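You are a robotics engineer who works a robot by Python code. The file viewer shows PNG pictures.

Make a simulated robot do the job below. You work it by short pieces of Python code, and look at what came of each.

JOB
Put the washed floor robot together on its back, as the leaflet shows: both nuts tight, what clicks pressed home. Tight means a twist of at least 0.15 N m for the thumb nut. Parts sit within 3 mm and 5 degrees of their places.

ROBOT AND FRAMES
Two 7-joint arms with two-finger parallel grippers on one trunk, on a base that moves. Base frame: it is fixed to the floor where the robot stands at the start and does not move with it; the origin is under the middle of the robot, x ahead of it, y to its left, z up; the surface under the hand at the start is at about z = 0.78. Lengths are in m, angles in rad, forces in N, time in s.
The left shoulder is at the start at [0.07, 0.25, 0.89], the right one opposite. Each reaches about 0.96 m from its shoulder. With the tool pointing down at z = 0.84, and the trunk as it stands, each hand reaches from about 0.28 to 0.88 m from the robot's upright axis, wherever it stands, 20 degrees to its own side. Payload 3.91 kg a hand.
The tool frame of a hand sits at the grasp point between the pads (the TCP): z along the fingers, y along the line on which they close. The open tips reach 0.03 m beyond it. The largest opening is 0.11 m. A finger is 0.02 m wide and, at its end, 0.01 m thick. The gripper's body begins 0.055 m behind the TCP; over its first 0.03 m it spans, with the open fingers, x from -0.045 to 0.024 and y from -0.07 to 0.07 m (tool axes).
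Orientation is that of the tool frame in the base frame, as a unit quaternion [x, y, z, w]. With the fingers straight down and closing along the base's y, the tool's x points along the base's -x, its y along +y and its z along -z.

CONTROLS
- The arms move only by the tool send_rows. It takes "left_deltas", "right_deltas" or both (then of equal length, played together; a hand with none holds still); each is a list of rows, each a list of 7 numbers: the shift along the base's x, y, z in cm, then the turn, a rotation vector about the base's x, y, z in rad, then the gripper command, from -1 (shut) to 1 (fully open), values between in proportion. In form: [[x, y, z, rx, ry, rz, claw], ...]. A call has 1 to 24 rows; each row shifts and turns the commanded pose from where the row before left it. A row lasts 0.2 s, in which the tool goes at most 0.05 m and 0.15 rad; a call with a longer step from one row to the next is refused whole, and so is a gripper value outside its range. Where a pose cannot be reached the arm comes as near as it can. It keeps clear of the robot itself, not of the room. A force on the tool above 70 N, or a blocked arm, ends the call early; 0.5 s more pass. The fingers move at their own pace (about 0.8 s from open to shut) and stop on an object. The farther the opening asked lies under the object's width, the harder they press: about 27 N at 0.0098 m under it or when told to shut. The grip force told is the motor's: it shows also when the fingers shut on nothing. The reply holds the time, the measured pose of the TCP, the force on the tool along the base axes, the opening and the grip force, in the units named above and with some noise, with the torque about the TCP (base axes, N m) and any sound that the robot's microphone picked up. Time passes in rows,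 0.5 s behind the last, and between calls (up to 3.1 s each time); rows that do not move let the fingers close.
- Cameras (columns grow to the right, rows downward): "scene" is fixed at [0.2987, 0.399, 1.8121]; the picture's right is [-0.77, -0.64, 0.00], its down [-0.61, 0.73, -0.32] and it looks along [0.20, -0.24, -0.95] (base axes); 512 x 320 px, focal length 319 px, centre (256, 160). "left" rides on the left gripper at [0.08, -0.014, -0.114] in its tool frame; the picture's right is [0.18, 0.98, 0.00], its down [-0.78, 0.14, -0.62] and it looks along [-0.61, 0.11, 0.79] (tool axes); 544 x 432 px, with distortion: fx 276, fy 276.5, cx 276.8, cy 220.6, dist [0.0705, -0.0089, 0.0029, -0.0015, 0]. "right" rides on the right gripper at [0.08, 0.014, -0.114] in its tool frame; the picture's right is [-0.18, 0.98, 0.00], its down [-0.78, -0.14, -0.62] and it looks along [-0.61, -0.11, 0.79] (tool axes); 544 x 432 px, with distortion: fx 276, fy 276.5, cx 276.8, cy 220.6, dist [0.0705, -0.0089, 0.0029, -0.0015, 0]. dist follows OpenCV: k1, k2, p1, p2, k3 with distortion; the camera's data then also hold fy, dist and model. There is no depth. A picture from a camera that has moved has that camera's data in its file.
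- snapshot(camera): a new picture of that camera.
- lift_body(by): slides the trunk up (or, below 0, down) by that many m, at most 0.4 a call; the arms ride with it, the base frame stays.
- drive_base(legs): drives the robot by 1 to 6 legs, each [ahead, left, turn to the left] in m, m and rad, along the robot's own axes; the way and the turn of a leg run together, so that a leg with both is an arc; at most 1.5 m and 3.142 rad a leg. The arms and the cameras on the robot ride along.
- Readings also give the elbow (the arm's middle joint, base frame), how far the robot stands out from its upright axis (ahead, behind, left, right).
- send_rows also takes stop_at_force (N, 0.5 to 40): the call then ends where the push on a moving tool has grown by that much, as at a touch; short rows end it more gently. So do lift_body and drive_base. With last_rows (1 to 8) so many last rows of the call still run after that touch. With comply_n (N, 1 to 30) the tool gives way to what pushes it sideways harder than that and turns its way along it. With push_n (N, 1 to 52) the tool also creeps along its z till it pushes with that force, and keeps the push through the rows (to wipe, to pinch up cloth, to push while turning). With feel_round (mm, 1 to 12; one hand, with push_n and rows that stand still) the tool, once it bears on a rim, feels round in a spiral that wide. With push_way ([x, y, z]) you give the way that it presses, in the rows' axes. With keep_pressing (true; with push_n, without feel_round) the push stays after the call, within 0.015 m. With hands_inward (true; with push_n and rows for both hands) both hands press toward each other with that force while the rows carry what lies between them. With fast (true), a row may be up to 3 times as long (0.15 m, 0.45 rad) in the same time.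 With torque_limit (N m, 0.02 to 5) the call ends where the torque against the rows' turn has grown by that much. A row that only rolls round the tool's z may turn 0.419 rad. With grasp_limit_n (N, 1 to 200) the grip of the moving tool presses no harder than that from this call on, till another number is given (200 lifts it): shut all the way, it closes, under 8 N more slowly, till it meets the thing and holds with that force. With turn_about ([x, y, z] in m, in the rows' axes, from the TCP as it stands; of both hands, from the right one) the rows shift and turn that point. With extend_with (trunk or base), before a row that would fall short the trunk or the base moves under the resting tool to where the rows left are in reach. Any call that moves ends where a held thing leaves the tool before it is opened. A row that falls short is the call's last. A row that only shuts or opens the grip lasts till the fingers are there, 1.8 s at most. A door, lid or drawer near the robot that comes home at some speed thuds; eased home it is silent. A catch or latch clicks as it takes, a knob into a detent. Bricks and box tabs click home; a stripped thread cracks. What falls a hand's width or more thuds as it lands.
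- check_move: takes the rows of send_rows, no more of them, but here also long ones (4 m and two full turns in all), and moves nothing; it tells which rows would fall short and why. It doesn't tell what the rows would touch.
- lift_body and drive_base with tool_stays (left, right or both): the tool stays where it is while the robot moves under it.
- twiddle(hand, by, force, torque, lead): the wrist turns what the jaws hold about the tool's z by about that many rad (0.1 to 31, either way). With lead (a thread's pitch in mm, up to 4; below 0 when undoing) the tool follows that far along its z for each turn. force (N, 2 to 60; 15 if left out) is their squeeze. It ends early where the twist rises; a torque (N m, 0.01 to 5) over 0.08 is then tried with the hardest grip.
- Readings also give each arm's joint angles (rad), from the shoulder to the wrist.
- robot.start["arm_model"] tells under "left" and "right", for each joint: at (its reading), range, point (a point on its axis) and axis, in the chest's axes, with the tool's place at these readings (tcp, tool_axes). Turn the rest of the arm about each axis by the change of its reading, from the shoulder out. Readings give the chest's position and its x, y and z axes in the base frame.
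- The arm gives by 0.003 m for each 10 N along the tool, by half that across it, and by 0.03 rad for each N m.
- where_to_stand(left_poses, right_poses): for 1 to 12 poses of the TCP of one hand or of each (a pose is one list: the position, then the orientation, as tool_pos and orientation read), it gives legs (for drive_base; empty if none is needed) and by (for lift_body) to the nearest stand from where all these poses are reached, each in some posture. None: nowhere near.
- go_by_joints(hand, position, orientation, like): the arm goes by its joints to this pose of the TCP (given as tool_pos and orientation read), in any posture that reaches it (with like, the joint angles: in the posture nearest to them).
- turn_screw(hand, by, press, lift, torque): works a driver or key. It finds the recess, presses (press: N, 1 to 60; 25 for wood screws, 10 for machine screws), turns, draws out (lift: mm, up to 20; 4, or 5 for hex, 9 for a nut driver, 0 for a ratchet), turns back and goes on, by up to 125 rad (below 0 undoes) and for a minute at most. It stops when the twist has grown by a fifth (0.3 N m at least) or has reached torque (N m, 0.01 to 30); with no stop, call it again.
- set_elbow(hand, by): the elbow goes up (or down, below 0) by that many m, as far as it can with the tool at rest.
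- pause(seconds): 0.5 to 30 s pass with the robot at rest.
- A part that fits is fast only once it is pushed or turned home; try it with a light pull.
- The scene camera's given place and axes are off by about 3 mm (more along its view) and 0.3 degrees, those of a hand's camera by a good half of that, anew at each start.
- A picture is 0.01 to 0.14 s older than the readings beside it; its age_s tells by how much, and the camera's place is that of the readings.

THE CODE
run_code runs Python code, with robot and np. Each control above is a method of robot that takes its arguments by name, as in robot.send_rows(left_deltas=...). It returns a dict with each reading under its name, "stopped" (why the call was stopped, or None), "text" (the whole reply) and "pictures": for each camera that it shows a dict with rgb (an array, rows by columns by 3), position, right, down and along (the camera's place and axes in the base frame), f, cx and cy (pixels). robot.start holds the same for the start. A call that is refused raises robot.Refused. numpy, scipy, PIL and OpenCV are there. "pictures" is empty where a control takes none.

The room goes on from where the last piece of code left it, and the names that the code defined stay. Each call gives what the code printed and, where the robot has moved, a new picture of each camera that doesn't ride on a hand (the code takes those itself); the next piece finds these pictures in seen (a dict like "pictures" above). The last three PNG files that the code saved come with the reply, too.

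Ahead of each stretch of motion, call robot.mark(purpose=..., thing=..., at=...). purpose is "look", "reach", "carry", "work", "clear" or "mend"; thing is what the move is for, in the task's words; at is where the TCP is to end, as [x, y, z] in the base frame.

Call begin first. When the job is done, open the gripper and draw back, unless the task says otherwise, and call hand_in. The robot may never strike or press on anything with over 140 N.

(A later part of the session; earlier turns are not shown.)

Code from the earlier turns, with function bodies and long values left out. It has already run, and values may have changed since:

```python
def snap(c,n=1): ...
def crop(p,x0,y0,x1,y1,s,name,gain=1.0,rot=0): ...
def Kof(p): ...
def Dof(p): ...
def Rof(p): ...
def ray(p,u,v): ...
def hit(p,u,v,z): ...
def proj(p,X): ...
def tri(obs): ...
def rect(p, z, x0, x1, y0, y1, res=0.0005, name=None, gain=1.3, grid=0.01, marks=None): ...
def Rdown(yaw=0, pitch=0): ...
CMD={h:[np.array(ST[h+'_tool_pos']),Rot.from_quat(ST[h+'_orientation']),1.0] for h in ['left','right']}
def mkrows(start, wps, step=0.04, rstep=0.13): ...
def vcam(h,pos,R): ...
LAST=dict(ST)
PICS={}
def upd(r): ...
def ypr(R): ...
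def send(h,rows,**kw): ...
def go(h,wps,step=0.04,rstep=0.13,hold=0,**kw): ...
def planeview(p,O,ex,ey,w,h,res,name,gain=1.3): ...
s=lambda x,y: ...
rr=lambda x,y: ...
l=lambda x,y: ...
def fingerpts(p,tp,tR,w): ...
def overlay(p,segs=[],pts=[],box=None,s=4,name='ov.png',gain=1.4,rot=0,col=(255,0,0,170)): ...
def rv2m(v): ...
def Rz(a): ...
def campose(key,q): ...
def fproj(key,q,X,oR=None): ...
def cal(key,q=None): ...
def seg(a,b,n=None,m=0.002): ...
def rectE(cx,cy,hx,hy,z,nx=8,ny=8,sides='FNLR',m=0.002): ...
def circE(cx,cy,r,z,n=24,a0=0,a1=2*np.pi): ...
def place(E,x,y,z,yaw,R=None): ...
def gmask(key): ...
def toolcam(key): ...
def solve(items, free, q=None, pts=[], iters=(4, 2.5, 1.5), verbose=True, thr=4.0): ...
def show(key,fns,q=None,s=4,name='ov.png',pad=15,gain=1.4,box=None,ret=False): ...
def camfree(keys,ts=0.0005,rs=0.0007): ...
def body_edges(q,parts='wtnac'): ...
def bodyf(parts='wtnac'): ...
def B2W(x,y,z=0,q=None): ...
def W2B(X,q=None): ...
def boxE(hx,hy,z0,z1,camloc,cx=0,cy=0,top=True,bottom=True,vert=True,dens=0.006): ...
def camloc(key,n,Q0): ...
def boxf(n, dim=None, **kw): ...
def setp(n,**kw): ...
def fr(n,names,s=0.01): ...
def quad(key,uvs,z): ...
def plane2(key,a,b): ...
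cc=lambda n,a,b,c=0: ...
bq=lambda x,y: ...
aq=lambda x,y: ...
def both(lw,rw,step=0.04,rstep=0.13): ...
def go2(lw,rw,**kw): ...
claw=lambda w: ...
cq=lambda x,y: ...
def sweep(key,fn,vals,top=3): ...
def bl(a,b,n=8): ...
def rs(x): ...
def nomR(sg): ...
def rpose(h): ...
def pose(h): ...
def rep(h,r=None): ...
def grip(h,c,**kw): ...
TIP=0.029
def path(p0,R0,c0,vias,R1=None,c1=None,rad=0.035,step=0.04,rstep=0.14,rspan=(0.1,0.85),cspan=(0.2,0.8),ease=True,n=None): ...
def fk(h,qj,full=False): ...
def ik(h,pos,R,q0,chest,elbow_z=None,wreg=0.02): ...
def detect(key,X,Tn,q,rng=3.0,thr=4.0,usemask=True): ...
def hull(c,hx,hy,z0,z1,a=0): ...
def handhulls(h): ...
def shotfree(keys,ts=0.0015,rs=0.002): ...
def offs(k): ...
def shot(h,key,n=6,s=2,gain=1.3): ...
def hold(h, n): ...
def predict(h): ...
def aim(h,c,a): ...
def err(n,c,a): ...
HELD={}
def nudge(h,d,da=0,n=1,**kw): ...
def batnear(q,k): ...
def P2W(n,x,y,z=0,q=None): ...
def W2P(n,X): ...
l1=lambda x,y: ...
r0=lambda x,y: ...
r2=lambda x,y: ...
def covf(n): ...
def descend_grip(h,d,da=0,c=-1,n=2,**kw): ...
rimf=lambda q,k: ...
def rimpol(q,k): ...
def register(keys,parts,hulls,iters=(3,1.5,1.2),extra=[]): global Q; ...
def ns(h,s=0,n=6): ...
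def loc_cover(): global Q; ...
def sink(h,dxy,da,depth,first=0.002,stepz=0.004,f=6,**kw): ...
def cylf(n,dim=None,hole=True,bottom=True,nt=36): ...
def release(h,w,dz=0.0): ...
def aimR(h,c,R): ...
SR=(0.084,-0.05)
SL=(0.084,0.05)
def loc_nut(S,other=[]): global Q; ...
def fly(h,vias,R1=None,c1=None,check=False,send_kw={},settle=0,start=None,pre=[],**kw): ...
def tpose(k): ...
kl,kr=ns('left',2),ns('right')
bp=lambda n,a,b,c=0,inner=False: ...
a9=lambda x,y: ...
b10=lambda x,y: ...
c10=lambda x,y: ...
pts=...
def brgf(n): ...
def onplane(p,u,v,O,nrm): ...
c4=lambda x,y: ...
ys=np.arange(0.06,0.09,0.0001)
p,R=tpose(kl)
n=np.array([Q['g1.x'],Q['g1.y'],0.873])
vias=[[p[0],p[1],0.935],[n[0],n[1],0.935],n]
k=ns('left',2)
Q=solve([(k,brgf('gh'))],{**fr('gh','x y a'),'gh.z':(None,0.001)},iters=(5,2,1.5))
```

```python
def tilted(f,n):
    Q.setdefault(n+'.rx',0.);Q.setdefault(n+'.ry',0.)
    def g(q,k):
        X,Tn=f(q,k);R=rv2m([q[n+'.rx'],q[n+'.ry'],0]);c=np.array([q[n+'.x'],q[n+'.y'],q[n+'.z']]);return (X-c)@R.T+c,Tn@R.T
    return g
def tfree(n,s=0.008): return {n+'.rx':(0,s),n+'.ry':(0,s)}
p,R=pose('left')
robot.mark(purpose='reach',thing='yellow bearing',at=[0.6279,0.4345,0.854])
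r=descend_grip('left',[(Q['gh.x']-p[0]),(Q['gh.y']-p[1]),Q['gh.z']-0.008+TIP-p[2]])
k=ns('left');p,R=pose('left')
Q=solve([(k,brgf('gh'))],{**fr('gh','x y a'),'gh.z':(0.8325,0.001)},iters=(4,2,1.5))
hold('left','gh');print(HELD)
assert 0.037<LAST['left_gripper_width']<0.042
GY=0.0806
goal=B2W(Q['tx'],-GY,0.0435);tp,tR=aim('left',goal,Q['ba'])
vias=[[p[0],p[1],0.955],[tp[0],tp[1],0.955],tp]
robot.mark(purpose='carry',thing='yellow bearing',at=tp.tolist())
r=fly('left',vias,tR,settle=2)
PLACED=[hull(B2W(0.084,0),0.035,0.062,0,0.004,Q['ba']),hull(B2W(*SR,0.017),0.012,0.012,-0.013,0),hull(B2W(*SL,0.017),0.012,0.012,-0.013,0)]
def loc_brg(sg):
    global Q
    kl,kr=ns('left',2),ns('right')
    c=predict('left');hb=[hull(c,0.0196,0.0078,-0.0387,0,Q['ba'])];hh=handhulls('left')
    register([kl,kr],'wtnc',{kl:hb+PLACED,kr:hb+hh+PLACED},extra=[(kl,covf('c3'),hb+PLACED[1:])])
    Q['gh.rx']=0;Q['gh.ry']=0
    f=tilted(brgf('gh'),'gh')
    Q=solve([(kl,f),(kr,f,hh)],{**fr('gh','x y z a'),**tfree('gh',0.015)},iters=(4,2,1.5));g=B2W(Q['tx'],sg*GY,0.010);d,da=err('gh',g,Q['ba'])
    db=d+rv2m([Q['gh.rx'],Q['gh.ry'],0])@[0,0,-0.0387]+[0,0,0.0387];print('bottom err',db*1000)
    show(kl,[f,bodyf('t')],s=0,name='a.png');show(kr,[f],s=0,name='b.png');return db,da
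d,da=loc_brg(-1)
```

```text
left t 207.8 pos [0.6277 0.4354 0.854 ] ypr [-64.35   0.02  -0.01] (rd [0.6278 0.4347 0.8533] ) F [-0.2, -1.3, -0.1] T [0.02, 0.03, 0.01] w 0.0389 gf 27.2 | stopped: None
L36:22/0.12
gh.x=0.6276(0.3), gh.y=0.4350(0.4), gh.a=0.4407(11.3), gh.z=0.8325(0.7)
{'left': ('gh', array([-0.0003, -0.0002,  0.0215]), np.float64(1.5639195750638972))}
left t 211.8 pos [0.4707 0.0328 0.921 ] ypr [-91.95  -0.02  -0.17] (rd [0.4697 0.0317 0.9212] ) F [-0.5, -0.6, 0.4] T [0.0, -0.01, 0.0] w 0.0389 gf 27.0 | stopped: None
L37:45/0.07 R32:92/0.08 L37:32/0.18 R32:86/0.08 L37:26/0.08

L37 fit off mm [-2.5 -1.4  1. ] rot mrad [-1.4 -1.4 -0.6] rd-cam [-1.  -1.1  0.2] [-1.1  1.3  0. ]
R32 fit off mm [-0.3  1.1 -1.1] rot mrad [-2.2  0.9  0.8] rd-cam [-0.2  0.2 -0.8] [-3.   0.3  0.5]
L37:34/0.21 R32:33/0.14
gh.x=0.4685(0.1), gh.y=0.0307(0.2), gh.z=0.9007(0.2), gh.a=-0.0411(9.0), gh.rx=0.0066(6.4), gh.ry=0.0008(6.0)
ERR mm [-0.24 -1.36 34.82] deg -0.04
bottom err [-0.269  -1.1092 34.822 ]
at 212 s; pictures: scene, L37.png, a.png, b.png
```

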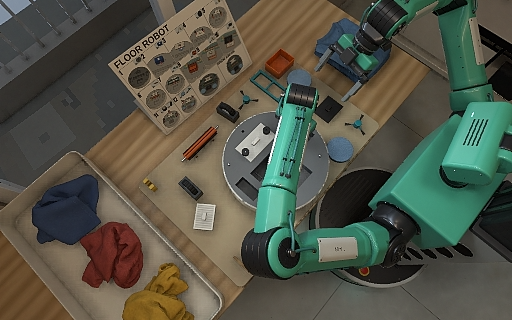

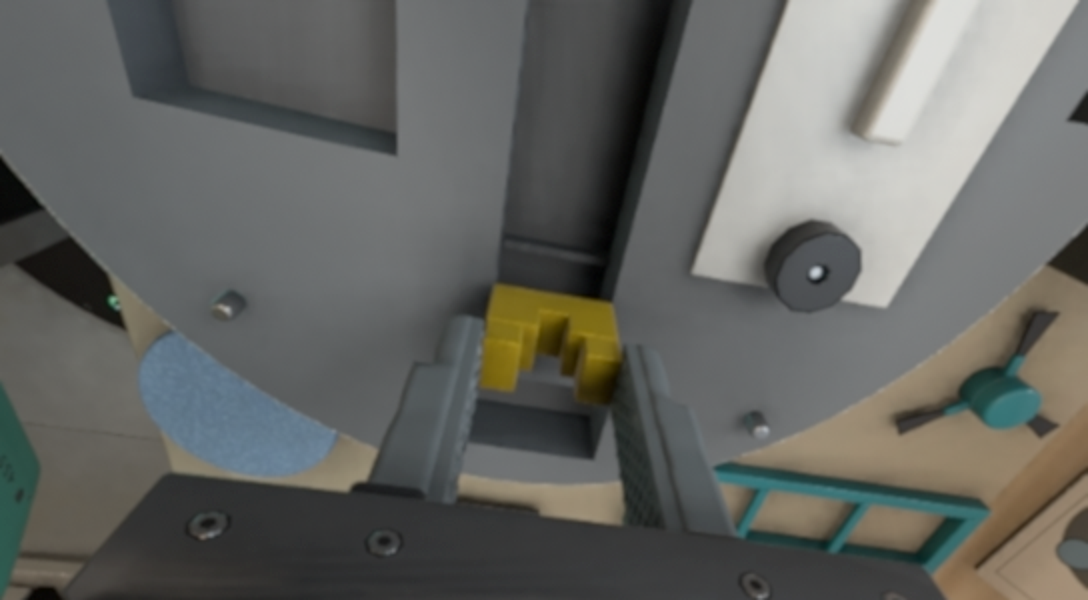

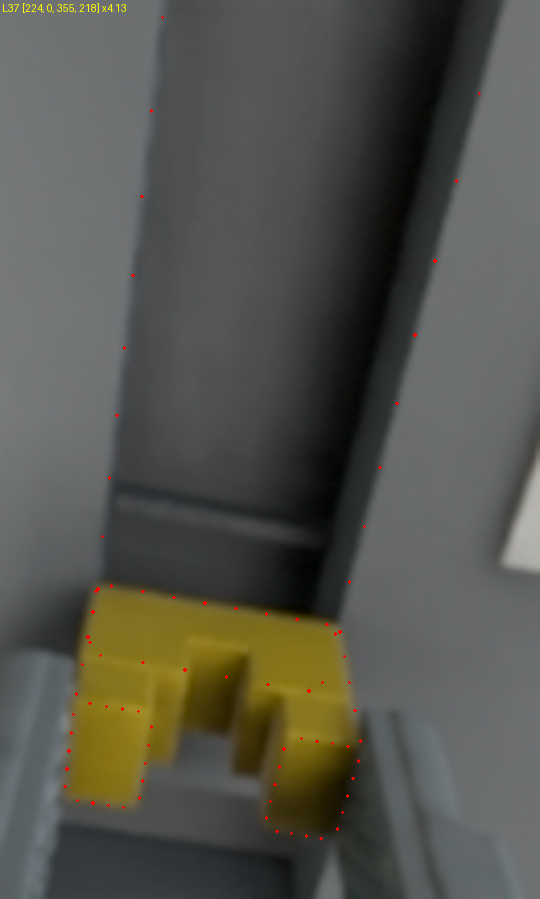

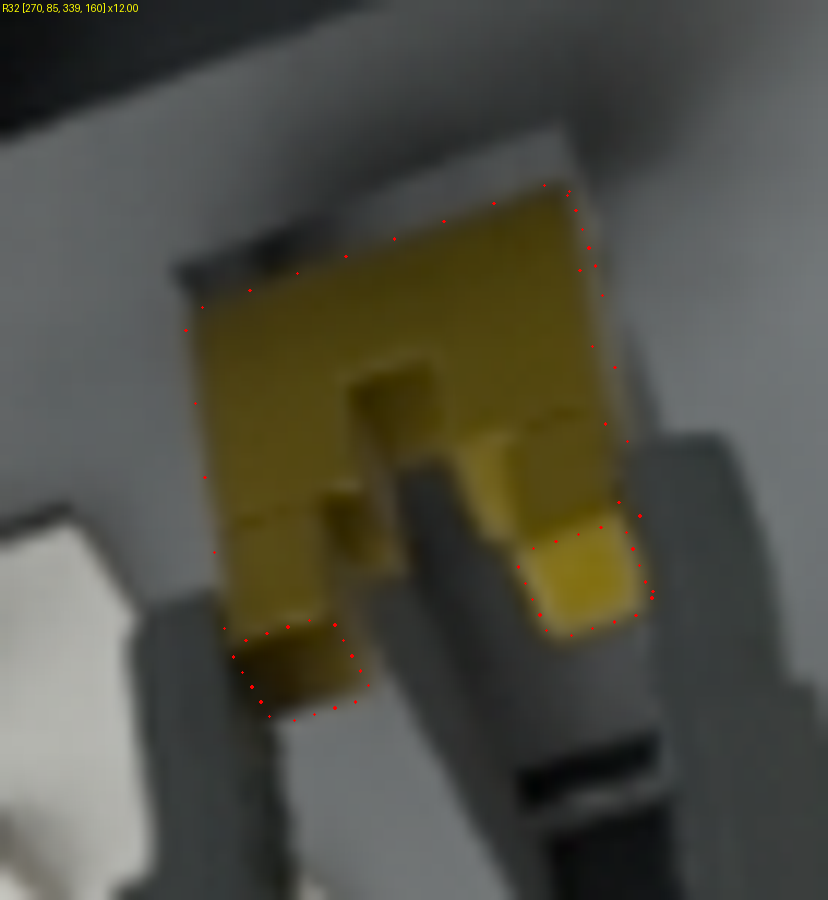

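```python
robot.mark(purpose='carry',thing='yellow bearing',at=[0.469,0.032,0.887])
r=sink('left',[0.0003,0.0013],0,0.038,first=0.003,stepz=0.004,f=5)
d,da=loc_brg(-1)
```

```text
left t 214.7 pos [0.4697 0.0331 0.8851] ypr [-92.11   0.01  -0.01] (rd [0.4694 0.0346 0.8867] ) F [0.8, 0.0, 0.9] T [-0.04, -0.03, -0.02] w 0.0389 gf 27.1 | stopped: stopped in row 11 (left hand): the force on the tool changed by as much as was asked; the commanded pose now lies on the row's line, as far along as the tool got
   >> stopped in row 11 (left hand): the force on the tool changed by as much as was asked; the commanded pose now lies on the row's line, as far along as the tool got
L38:33/0.09 R33:64/0.08 L38:14/0.07 R33:75/0.08 L38:21/0.19

L38 fit off mm [-0.8 -0.9  0.9] rot mrad [-0.3  0.8  1.6] rd-cam [-0.3  1.5  1.6] [-0.2  2.7  2.9]
R33 fit off mm [-0.1  1.  -1.1] rot mrad [-2.   0.8  1. ] rd-cam [-0.1  0.1 -0.7] [-3.2 -0.   0.5]
L38:29/0.12 R33:15/0.24
gh.x=0.4692(0.1), gh.y=0.0322(0.2), gh.z=0.8643(0.3), gh.a=-0.0355(9.6), gh.rx=0.0071(5.3), gh.ry=-0.0039(9.4)
ERR mm [ 0.38  0.16 -1.51] deg 0.29
bottom err [ 0.5268  0.4403 -1.5119]
at 215 s; pictures: scene, L38.png, a.png, b.png
```

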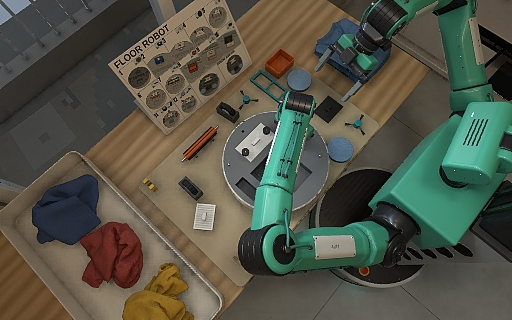

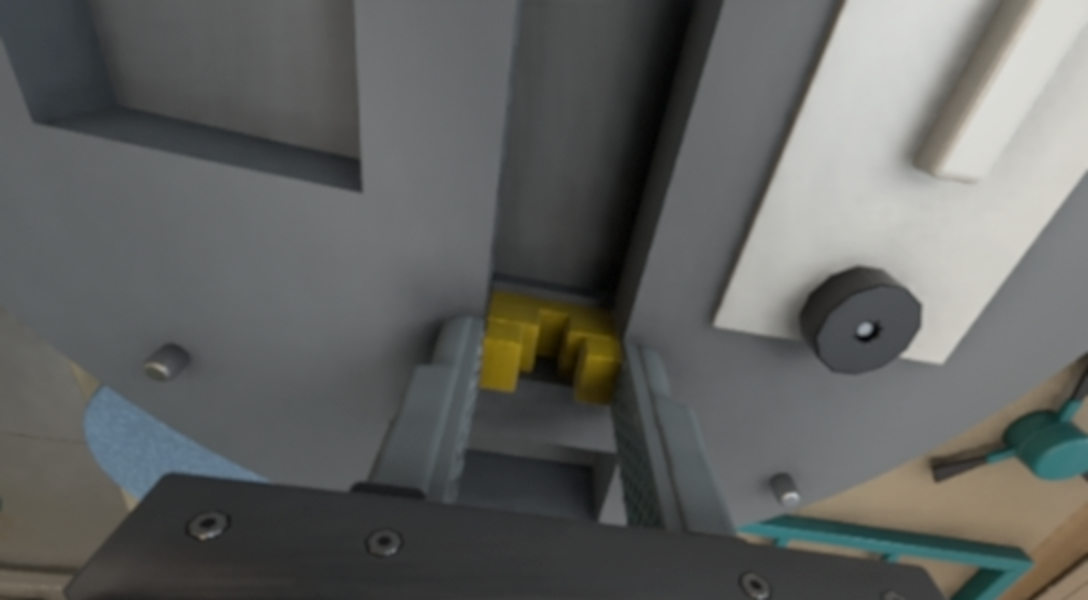

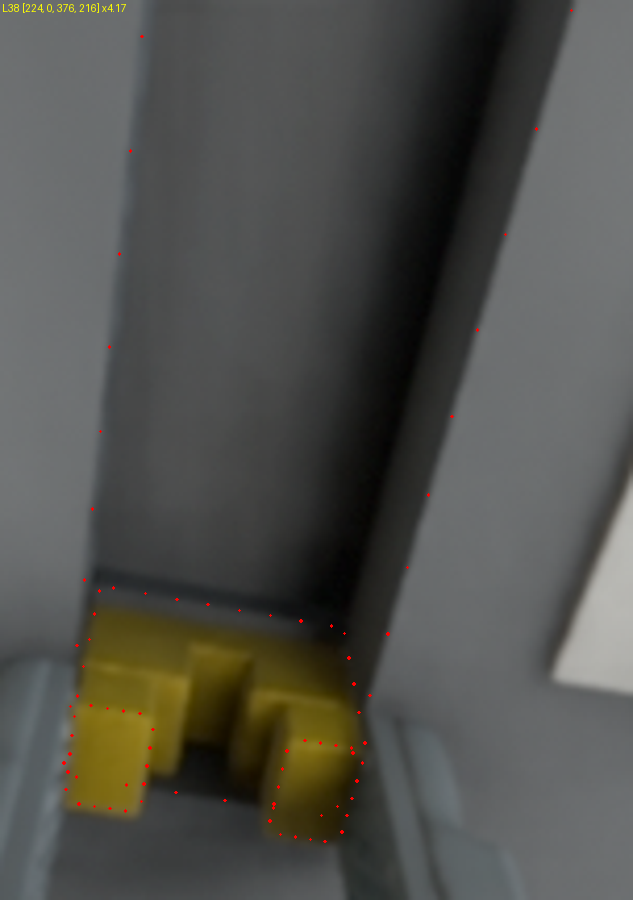

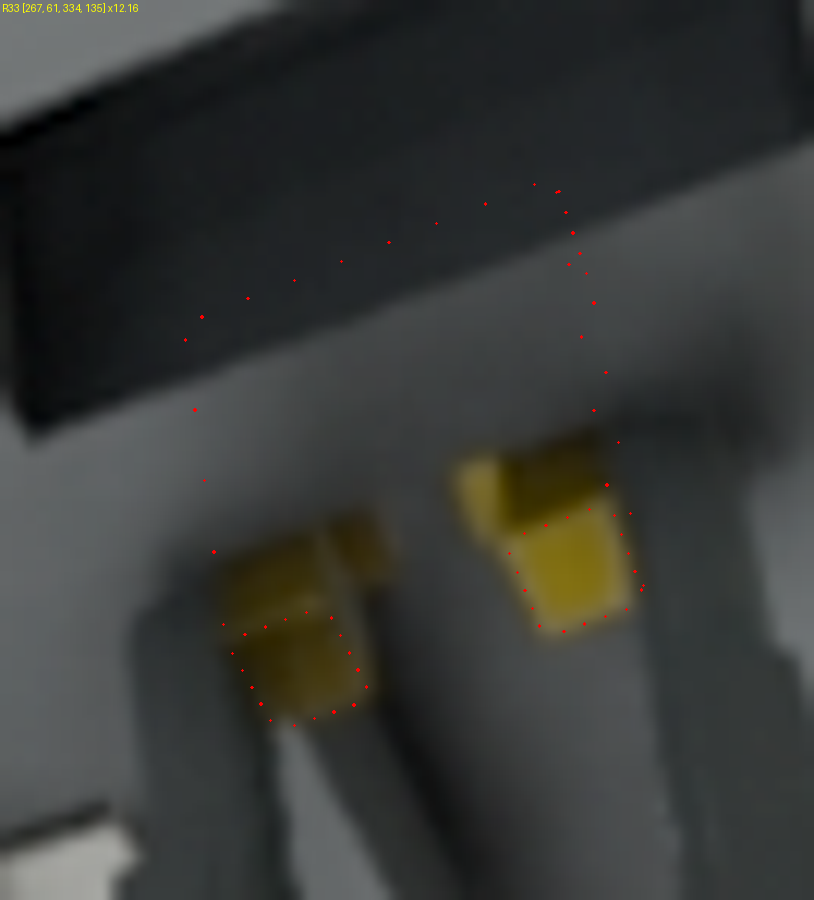

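```python
q=Q;zs=np.arange(0.015,0.045,0.0002)
for k in['L5','L7','L12','L25','L29','L32','L34']:
    print(k,'end',sweep(k,lambda d:bl([q['tx']-0.005,-q['thy'],-d],[q['tx']+0.008,-q['thy'],-d]),zs,2),'side',sweep(k,lambda d:bl([q['tx']-q['thx'],-0.05,-d],[q['tx']-q['thx'],0.0,-d]),zs,2),'bin',sweep(k,lambda d:bl([q['nx']-0.0,-q['nhy'],-d],[q['nx']+0.02,-q['nhy'],-d]),zs,2))
crop(PICS['R33'],255,85,345,155,12,'a.png',2.0)
crop(PICS['L38'],205,125,345,215,8,'b.png',1.8)
```

```text
L5 end [(0.029, 0.2), (0.0402, 0.1)] side [(0.0364, 0.3), (0.0418, 0.4)] bin [(0.029, 2.6), (0.0368, 0.5)]
L7 end [(0.0294, 2.8), (0.044, 0.7)] side [(0.0308, 0.3), (0.0388, 0.6)] bin [(0.0294, 2.4), (0.0344, 0.6)]
L12 end [(0.029, 3.0), (0.0438, 0.6)] side [(0.0398, 0.7), (0.0428, 0.6)] bin [(0.0292, 2.2), (0.035, 0.7)]
L25 end [(0.025, 0.3), (0.029, 2.7)] side [(0.0298, 0.5), (0.0388, 0.7)] bin [(0.0258, 0.9), (0.0294, 2.1)]
L29 end [(0.0182, 0.3), (0.029, 3.1)] side [(0.0394, 0.6), (0.0428, 0.7)] bin [(0.0254, 1.2), (0.0294, 1.9)]
L32 end [(0.0294, 3.5), (0.0436, 4.4)] side [(0.018, 0.4), (0.0218, 0.3)] bin [(0.0292, 1.7), (0.034, 0.7)]
L34 end [(0.0294, 4.0), (0.0428, 5.3)] side [(0.0168, 0.4), (0.0442, 0.3)] bin [(0.0264, 0.0), (0.0408, 0.0)]
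at 215 s; pictures: a.png, b.png
```

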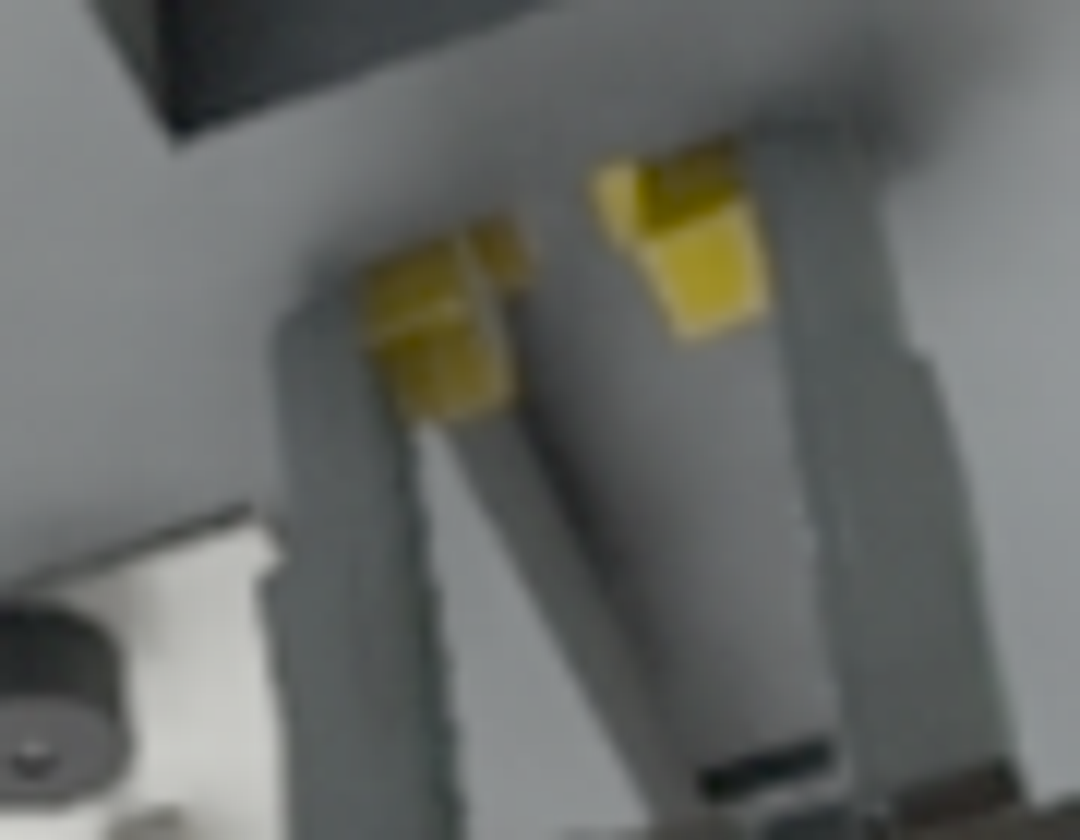

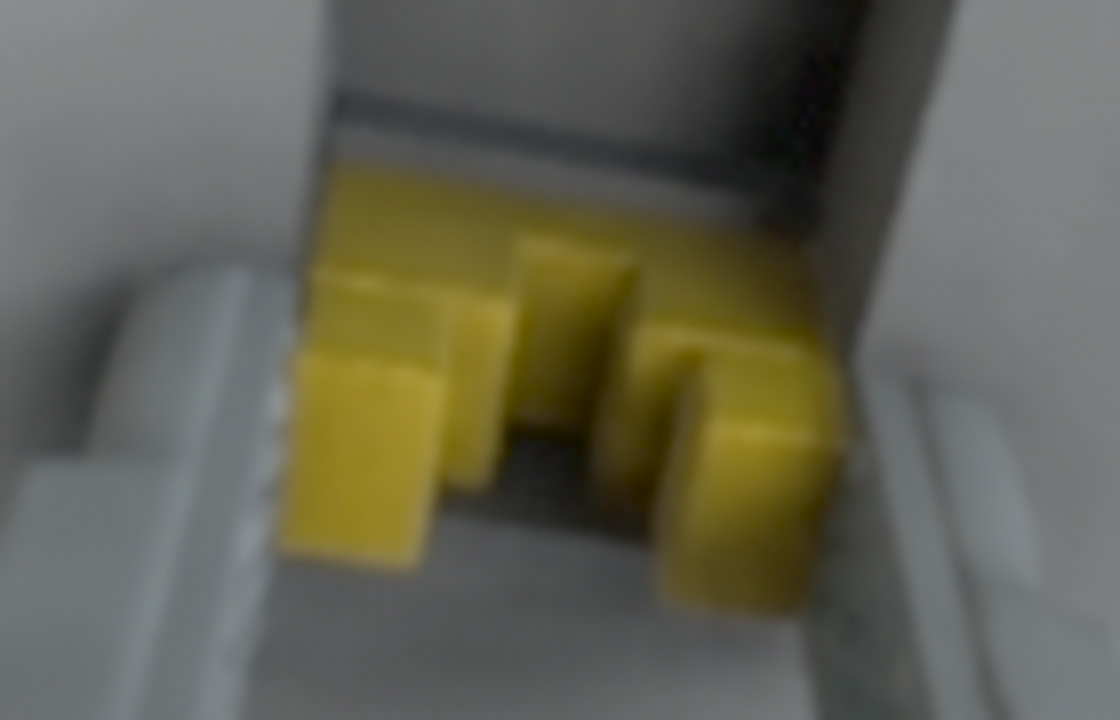

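```python
def press(h,f,n=4,**kw):
    r=send(h,[[0,0,0,0,0,0,float(CMD[h][2])]]*n,push_n=f,**kw);return r
robot.mark(purpose='work',thing='yellow bearing',at=[0.469,0.032,0.885])
r=press('left',18)
d,da=loc_brg(-1)
```

```text
left t 215.7 pos [0.4702 0.0332 0.8865] ypr [-91.89  -0.06   0.15] (rd [0.4691 0.0346 0.8865] ) F [1.0, 0.8, 19.0] T [0.12, 0.16, 0.0] w 0.0389 gf 26.8 | stopped: None
L39:35/0.06 R34:66/0.08 L39:14/0.07 R34:75/0.09 L39:21/0.19

L39 fit off mm [-1.6 -0.9 -0.7] rot mrad [-0.2 -0.9 -1. ] rd-cam [-1.1  1.4 -0. ] [ 2.6  1.1 -3.7]
R34 fit off mm [-0.3  1.1 -1.1] rot mrad [-2.   0.6  1. ] rd-cam [-0.4 -0.2 -1.3] [-3.4  0.6  0.5]
L39:30/0.11 R34:13/0.18
gh.x=0.4689(0.1), gh.y=0.0323(0.2), gh.z=0.8642(0.3), gh.a=-0.0284(9.3), gh.rx=0.0026(5.1), gh.ry=-0.0050(7.4)
ERR mm [ 0.09  0.29 -1.68] deg 0.7
bottom err [ 0.2865  0.3936 -1.6774]
at 216 s; pictures: scene, L39.png, a.png, b.png
```

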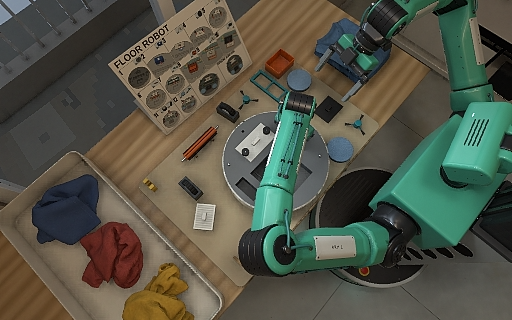

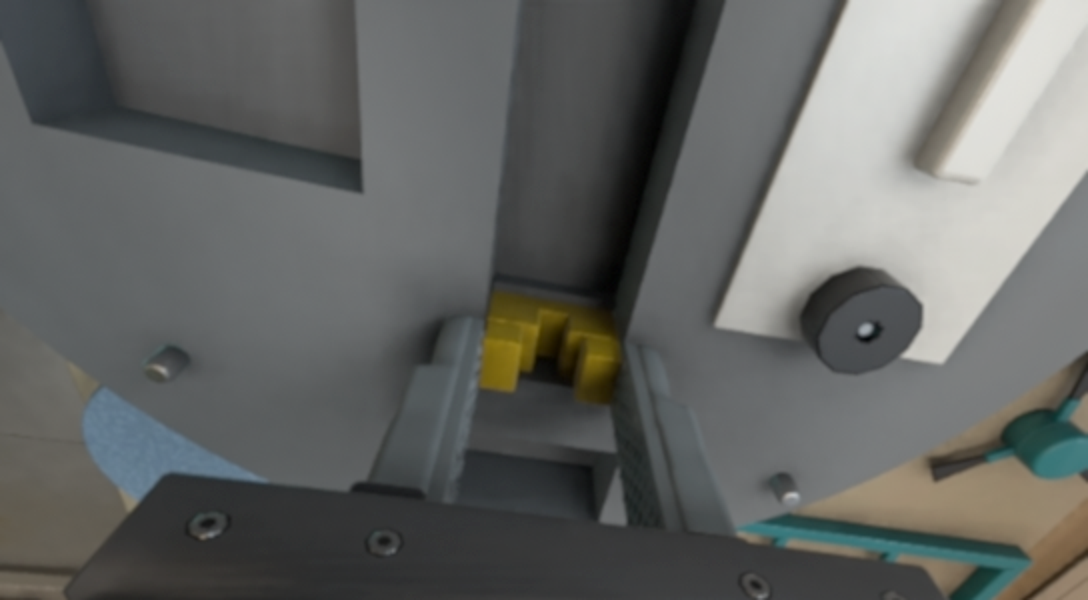

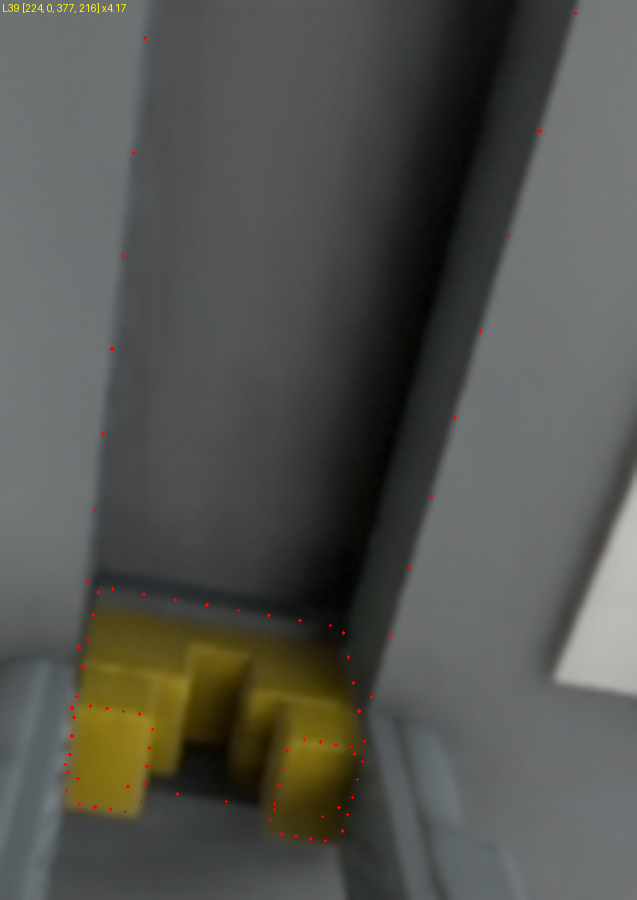

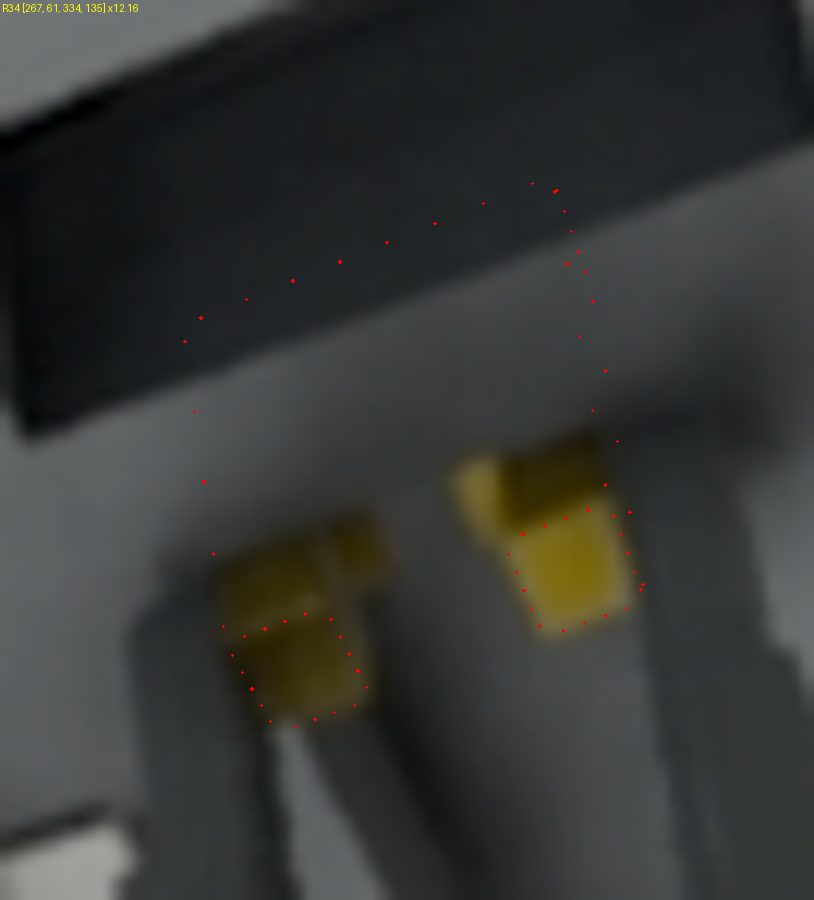

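```python
p,R=tpose('L39')
robot.mark(purpose='clear',thing='yellow bearing',at=[0.469,0.032,0.93])
r=release('left',0.056,0.005)
PLACED.append(hull(B2W(Q['tx'],-GY,0.0085),0.0196,0.0078,-0.02,0,Q['ba']))
p,R=pose('left')
n=np.array([Q['g2.x'],Q['g2.y'],0.875])
vias=[[p[0],p[1],0.935],[n[0],n[1],0.925],n]
robot.mark(purpose='reach',thing='yellow bearing',at=n.tolist())
r=fly('left',vias,Rdown(-np.pi/2+Q['g2.a']),claw(0.056),settle=1)
k=ns('left',2);kr=ns('right');crop(PICS[kr],255,85,345,155,12,'a.png',2.0)
setp('gh',x=Q['g2.x'],y=Q['g2.y'],z=0.8322,a=Q['g2.a'])
Q=solve([(k,brgf('gh'))],{**fr('gh','x y a'),'gh.z':(None,0.001)},iters=(5,2,1.5))
show(k,[brgf('gh')],s=0,name='b.png');
```

```text
left t 216.4 pos [0.4692 0.0324 0.8842] ypr [-91.98  -0.14   0.07] (rd [0.4696 0.0336 0.8839] ) F [2.5, -0.1, 2.2] T [-0.01, 0.04, 0.0] w 0.0554 gf 0.1 | stopped: None
left t 220.3 pos [0.7256 0.43   0.8734] ypr [-91.86  -0.12   0.01] (rd [0.7256 0.4305 0.8727] ) F [-0.1, 0.0, 0.5] T [0.0, -0.01, 0.04] w 0.0559 gf 0.1 | stopped: None
L40:42/0.29
gh.x=0.7277(0.1), gh.y=0.4280(0.4), gh.a=-0.0402(9.2), gh.z=0.8319(0.7)
at 220 s; pictures: scene, L40.png, a.png, b.png
```

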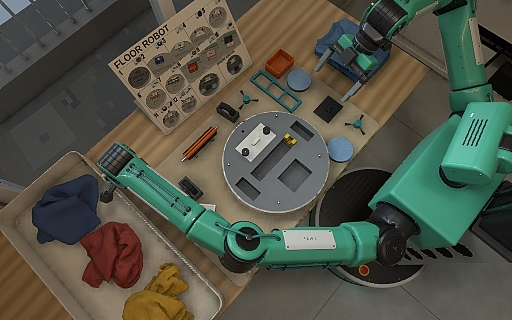

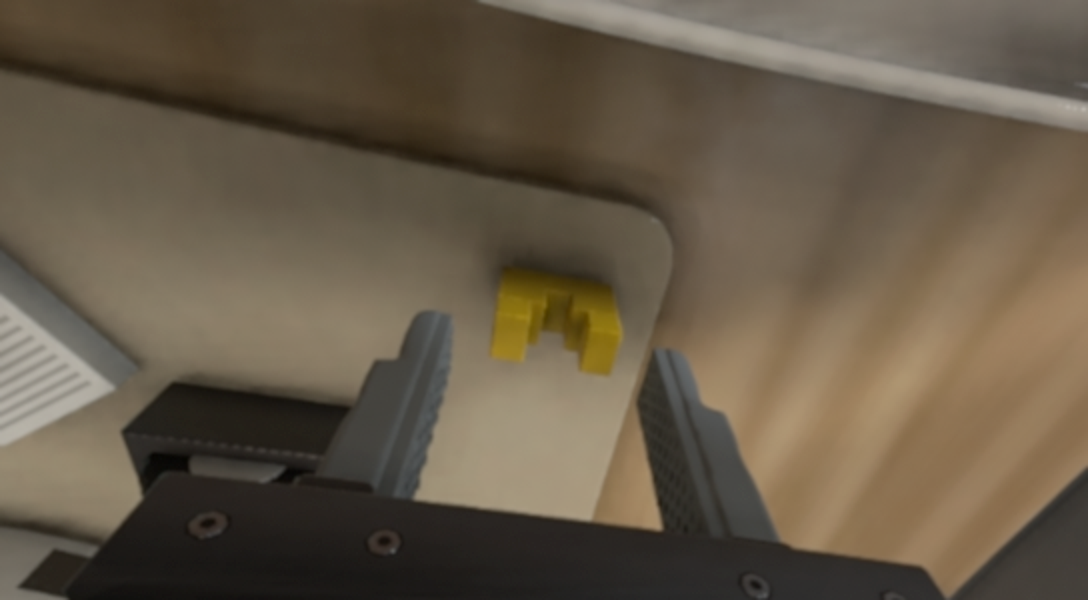

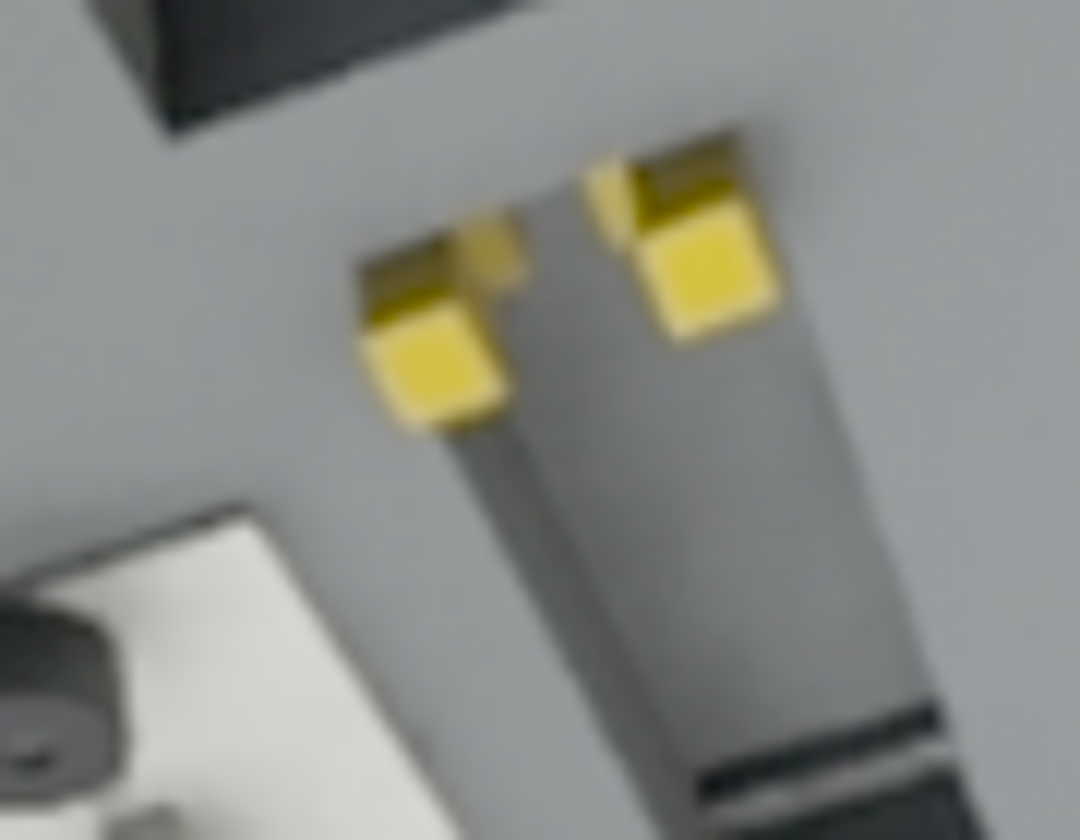

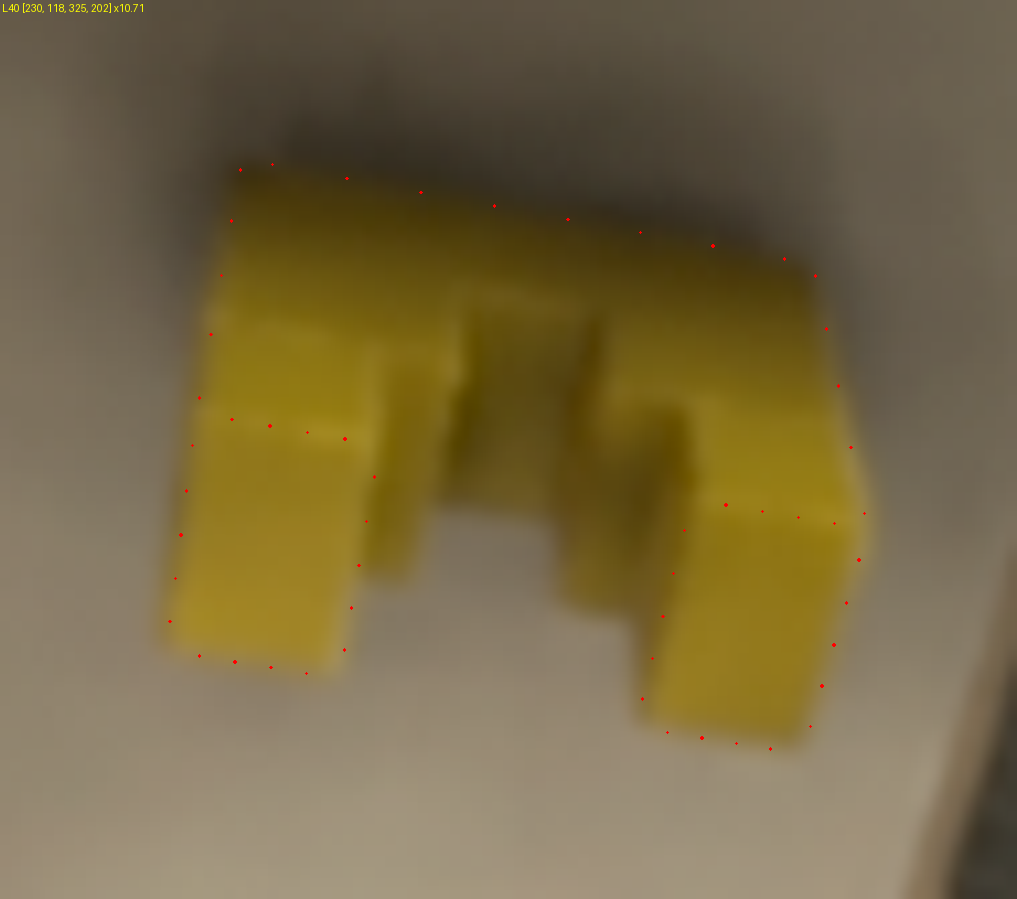

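```python
p,R=pose('left')
robot.mark(purpose='reach',thing='yellow bearing',at=[0.7277,0.428,0.854])
r=descend_grip('left',[(Q['gh.x']-p[0]),(Q['gh.y']-p[1]),Q['gh.z']-0.0072+TIP-p[2]])
k=ns('left');p,R=pose('left')
Q=solve([(k,brgf('gh'))],{**fr('gh','x y a'),'gh.z':(0.832,0.001)},iters=(4,2,1.5))
Q['gh.a']=ypr(R)[0]+np.pi/2
hold('left','gh');print(HELD)
assert 0.037<LAST['left_gripper_width']<0.042
goal=B2W(Q['tx'],GY,0.0435);tp,tR=aim('left',goal,Q['ba']);tp+=[0.001,0.0007,0]
vias=[[p[0],p[1],0.95],[tp[0],tp[1],0.95],tp]
robot.mark(purpose='carry',thing='yellow bearing',at=tp.tolist())
r=fly('left',vias,tR,settle=2)
d,da=loc_brg(1)
```

```text
left t 222.0 pos [0.7289 0.4286 0.8545] ypr [-91.95   0.    -0.09] (rd [0.7268 0.4292 0.8546] ) F [-0.1, -0.6, 0.7] T [0.0, 0.03, -0.01] w 0.039 gf 27.0 | stopped: None
L41:26/0.28
gh.x=0.7291(0.2), gh.y=0.4276(0.4), gh.a=-0.0364(9.2), gh.z=0.8320(0.7)
{'left': ('gh', array([-0.001 ,  0.0002,  0.0224]), np.float64(1.5707963267948966))}
left t 225.5 pos [0.4756 0.1914 0.9223] ypr [-92.47   0.02  -0.03] (rd [0.4755 0.1922 0.9206] ) F [-0.1, 0.0, -0.1] T [-0.02, -0.02, 0.02] w 0.039 gf 26.8 | stopped: None
L42:68/0.18 R36:113/0.07 L42:47/0.17 R36:96/0.17 L42:10/0.17

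L42 fit off mm [-0.8 -0.7 -1.7] rot mrad [-2.1 -0.6  0.7] rd-cam [-0.1  0.8 -1.7] [-0.4 -0.6  0.7]
R36 fit off mm [0.7 2.7 0.2] rot mrad [-1.1  1.7  0.2] rd-cam [0.9 1.5 1. ] [-0.7  0.8 -0.8]
L42:33/0.24 R36:34/0.37
gh.x=0.4748(0.1), gh.y=0.1898(0.2), gh.z=0.8987(0.3), gh.a=-0.0567(9.6), gh.rx=0.0041(6.9), gh.ry=0.0019(6.8)
ERR mm [-0.47 -3.29 32.88] deg -0.93
bottom err [-0.5429 -3.1332 32.8805]
at 226 s; pictures: scene, L42.png, a.png, b.png
```

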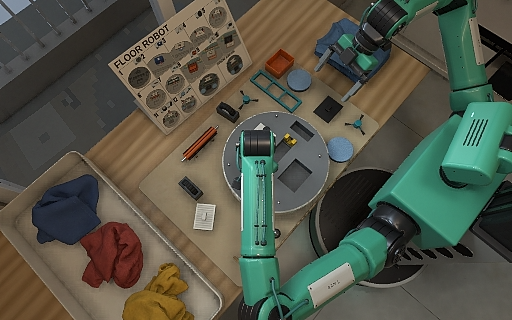

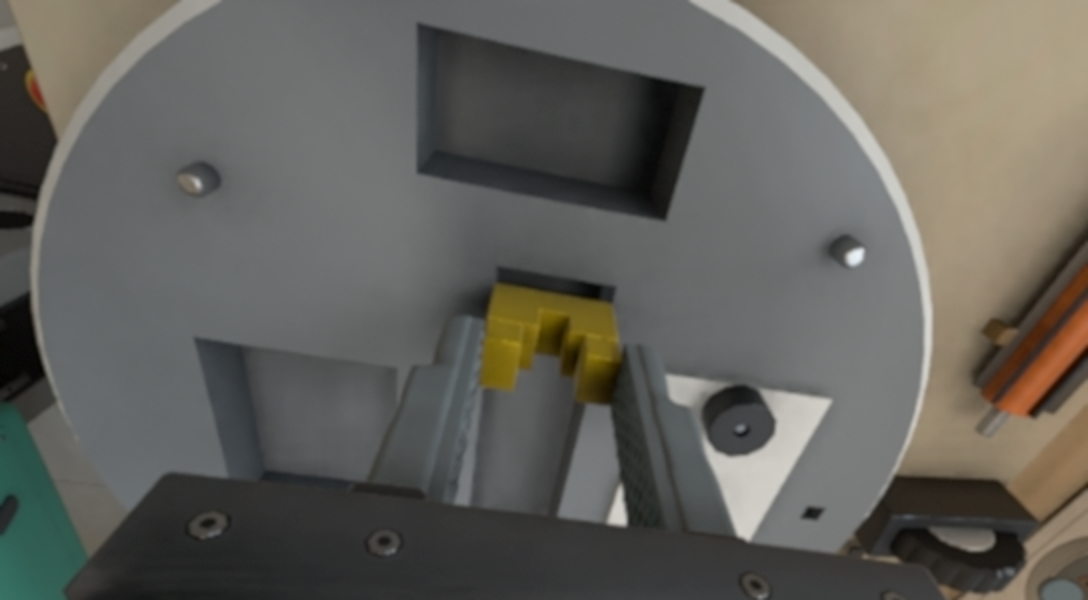

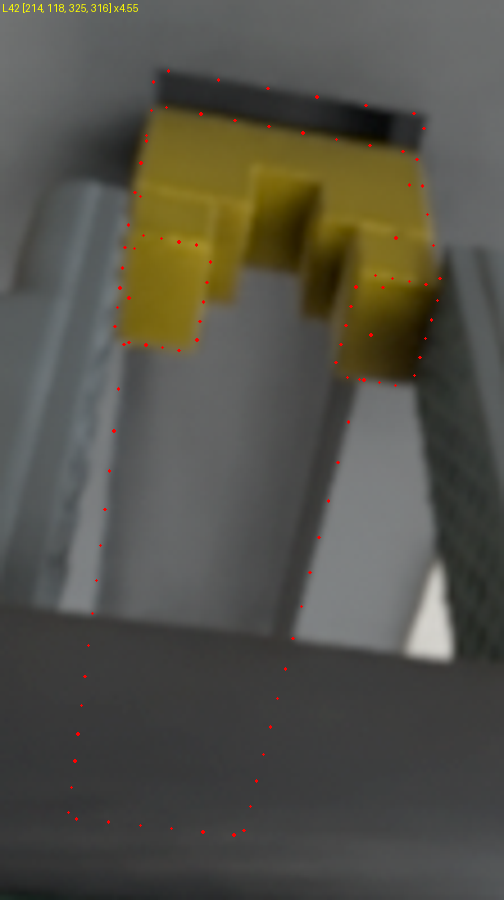

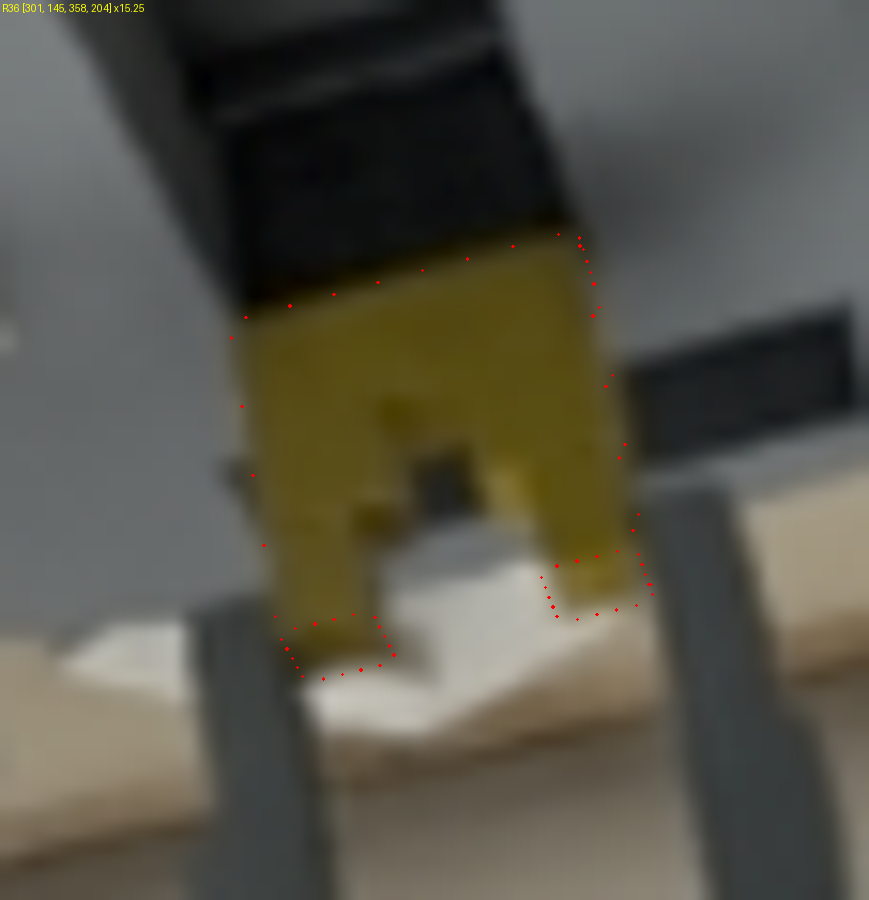

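```python
robot.mark(purpose='carry',thing='yellow bearing',at=[0.4755,0.193,0.887])
r=sink('left',[0.0005,0.003],0.004,0.039,first=0.002,stepz=0.004,f=8)
d,da=loc_brg(1)
```

```text
left t 228.7 pos [0.4761 0.1955 0.8874] ypr [-92.12   0.03   0.08] (rd [0.4756 0.1969 0.8865] ) F [0.3, -0.3, 1.6] T [-0.02, -0.03, 0.03] w 0.039 gf 27.1 | stopped: stopped in row 12 (left hand): the force on the tool changed by as much as was asked; the commanded pose now lies on the row's line, as far along as the tool got
   >> stopped in row 12 (left hand): the force on the tool changed by as much as was asked; the commanded pose now lies on the row's line, as far along as the tool got
L43:45/0.16 R37:107/0.08 L43:32/0.16 R37:100/0.08 L43:8/0.03

L43 fit off mm [-0.7 -0.9 -1.2] rot mrad [-0.9 -0.5  0.4] rd-cam [-0.5  1.4 -0.9] [-0.5 -1.3  3. ]
R37 fit off mm [0.8 2.7 0.2] rot mrad [-0.9  1.9  0.3] rd-cam [0.9 1.5 1.1] [-0.9  0.5 -0.5]
L43:23/0.32 R37:30/0.41
gh.x=0.4758(0.1), gh.y=0.1936(0.3), gh.z=0.8630(0.4), gh.a=-0.0288(11.2), gh.rx=-0.0125(14.1), gh.ry=-0.0117(11.6)
ERR mm [ 0.45  0.46 -2.79] deg 0.67
bottom err [ 0.908  -0.0266 -2.7795]
at 229 s; pictures: scene, L43.png, a.png, b.png
```

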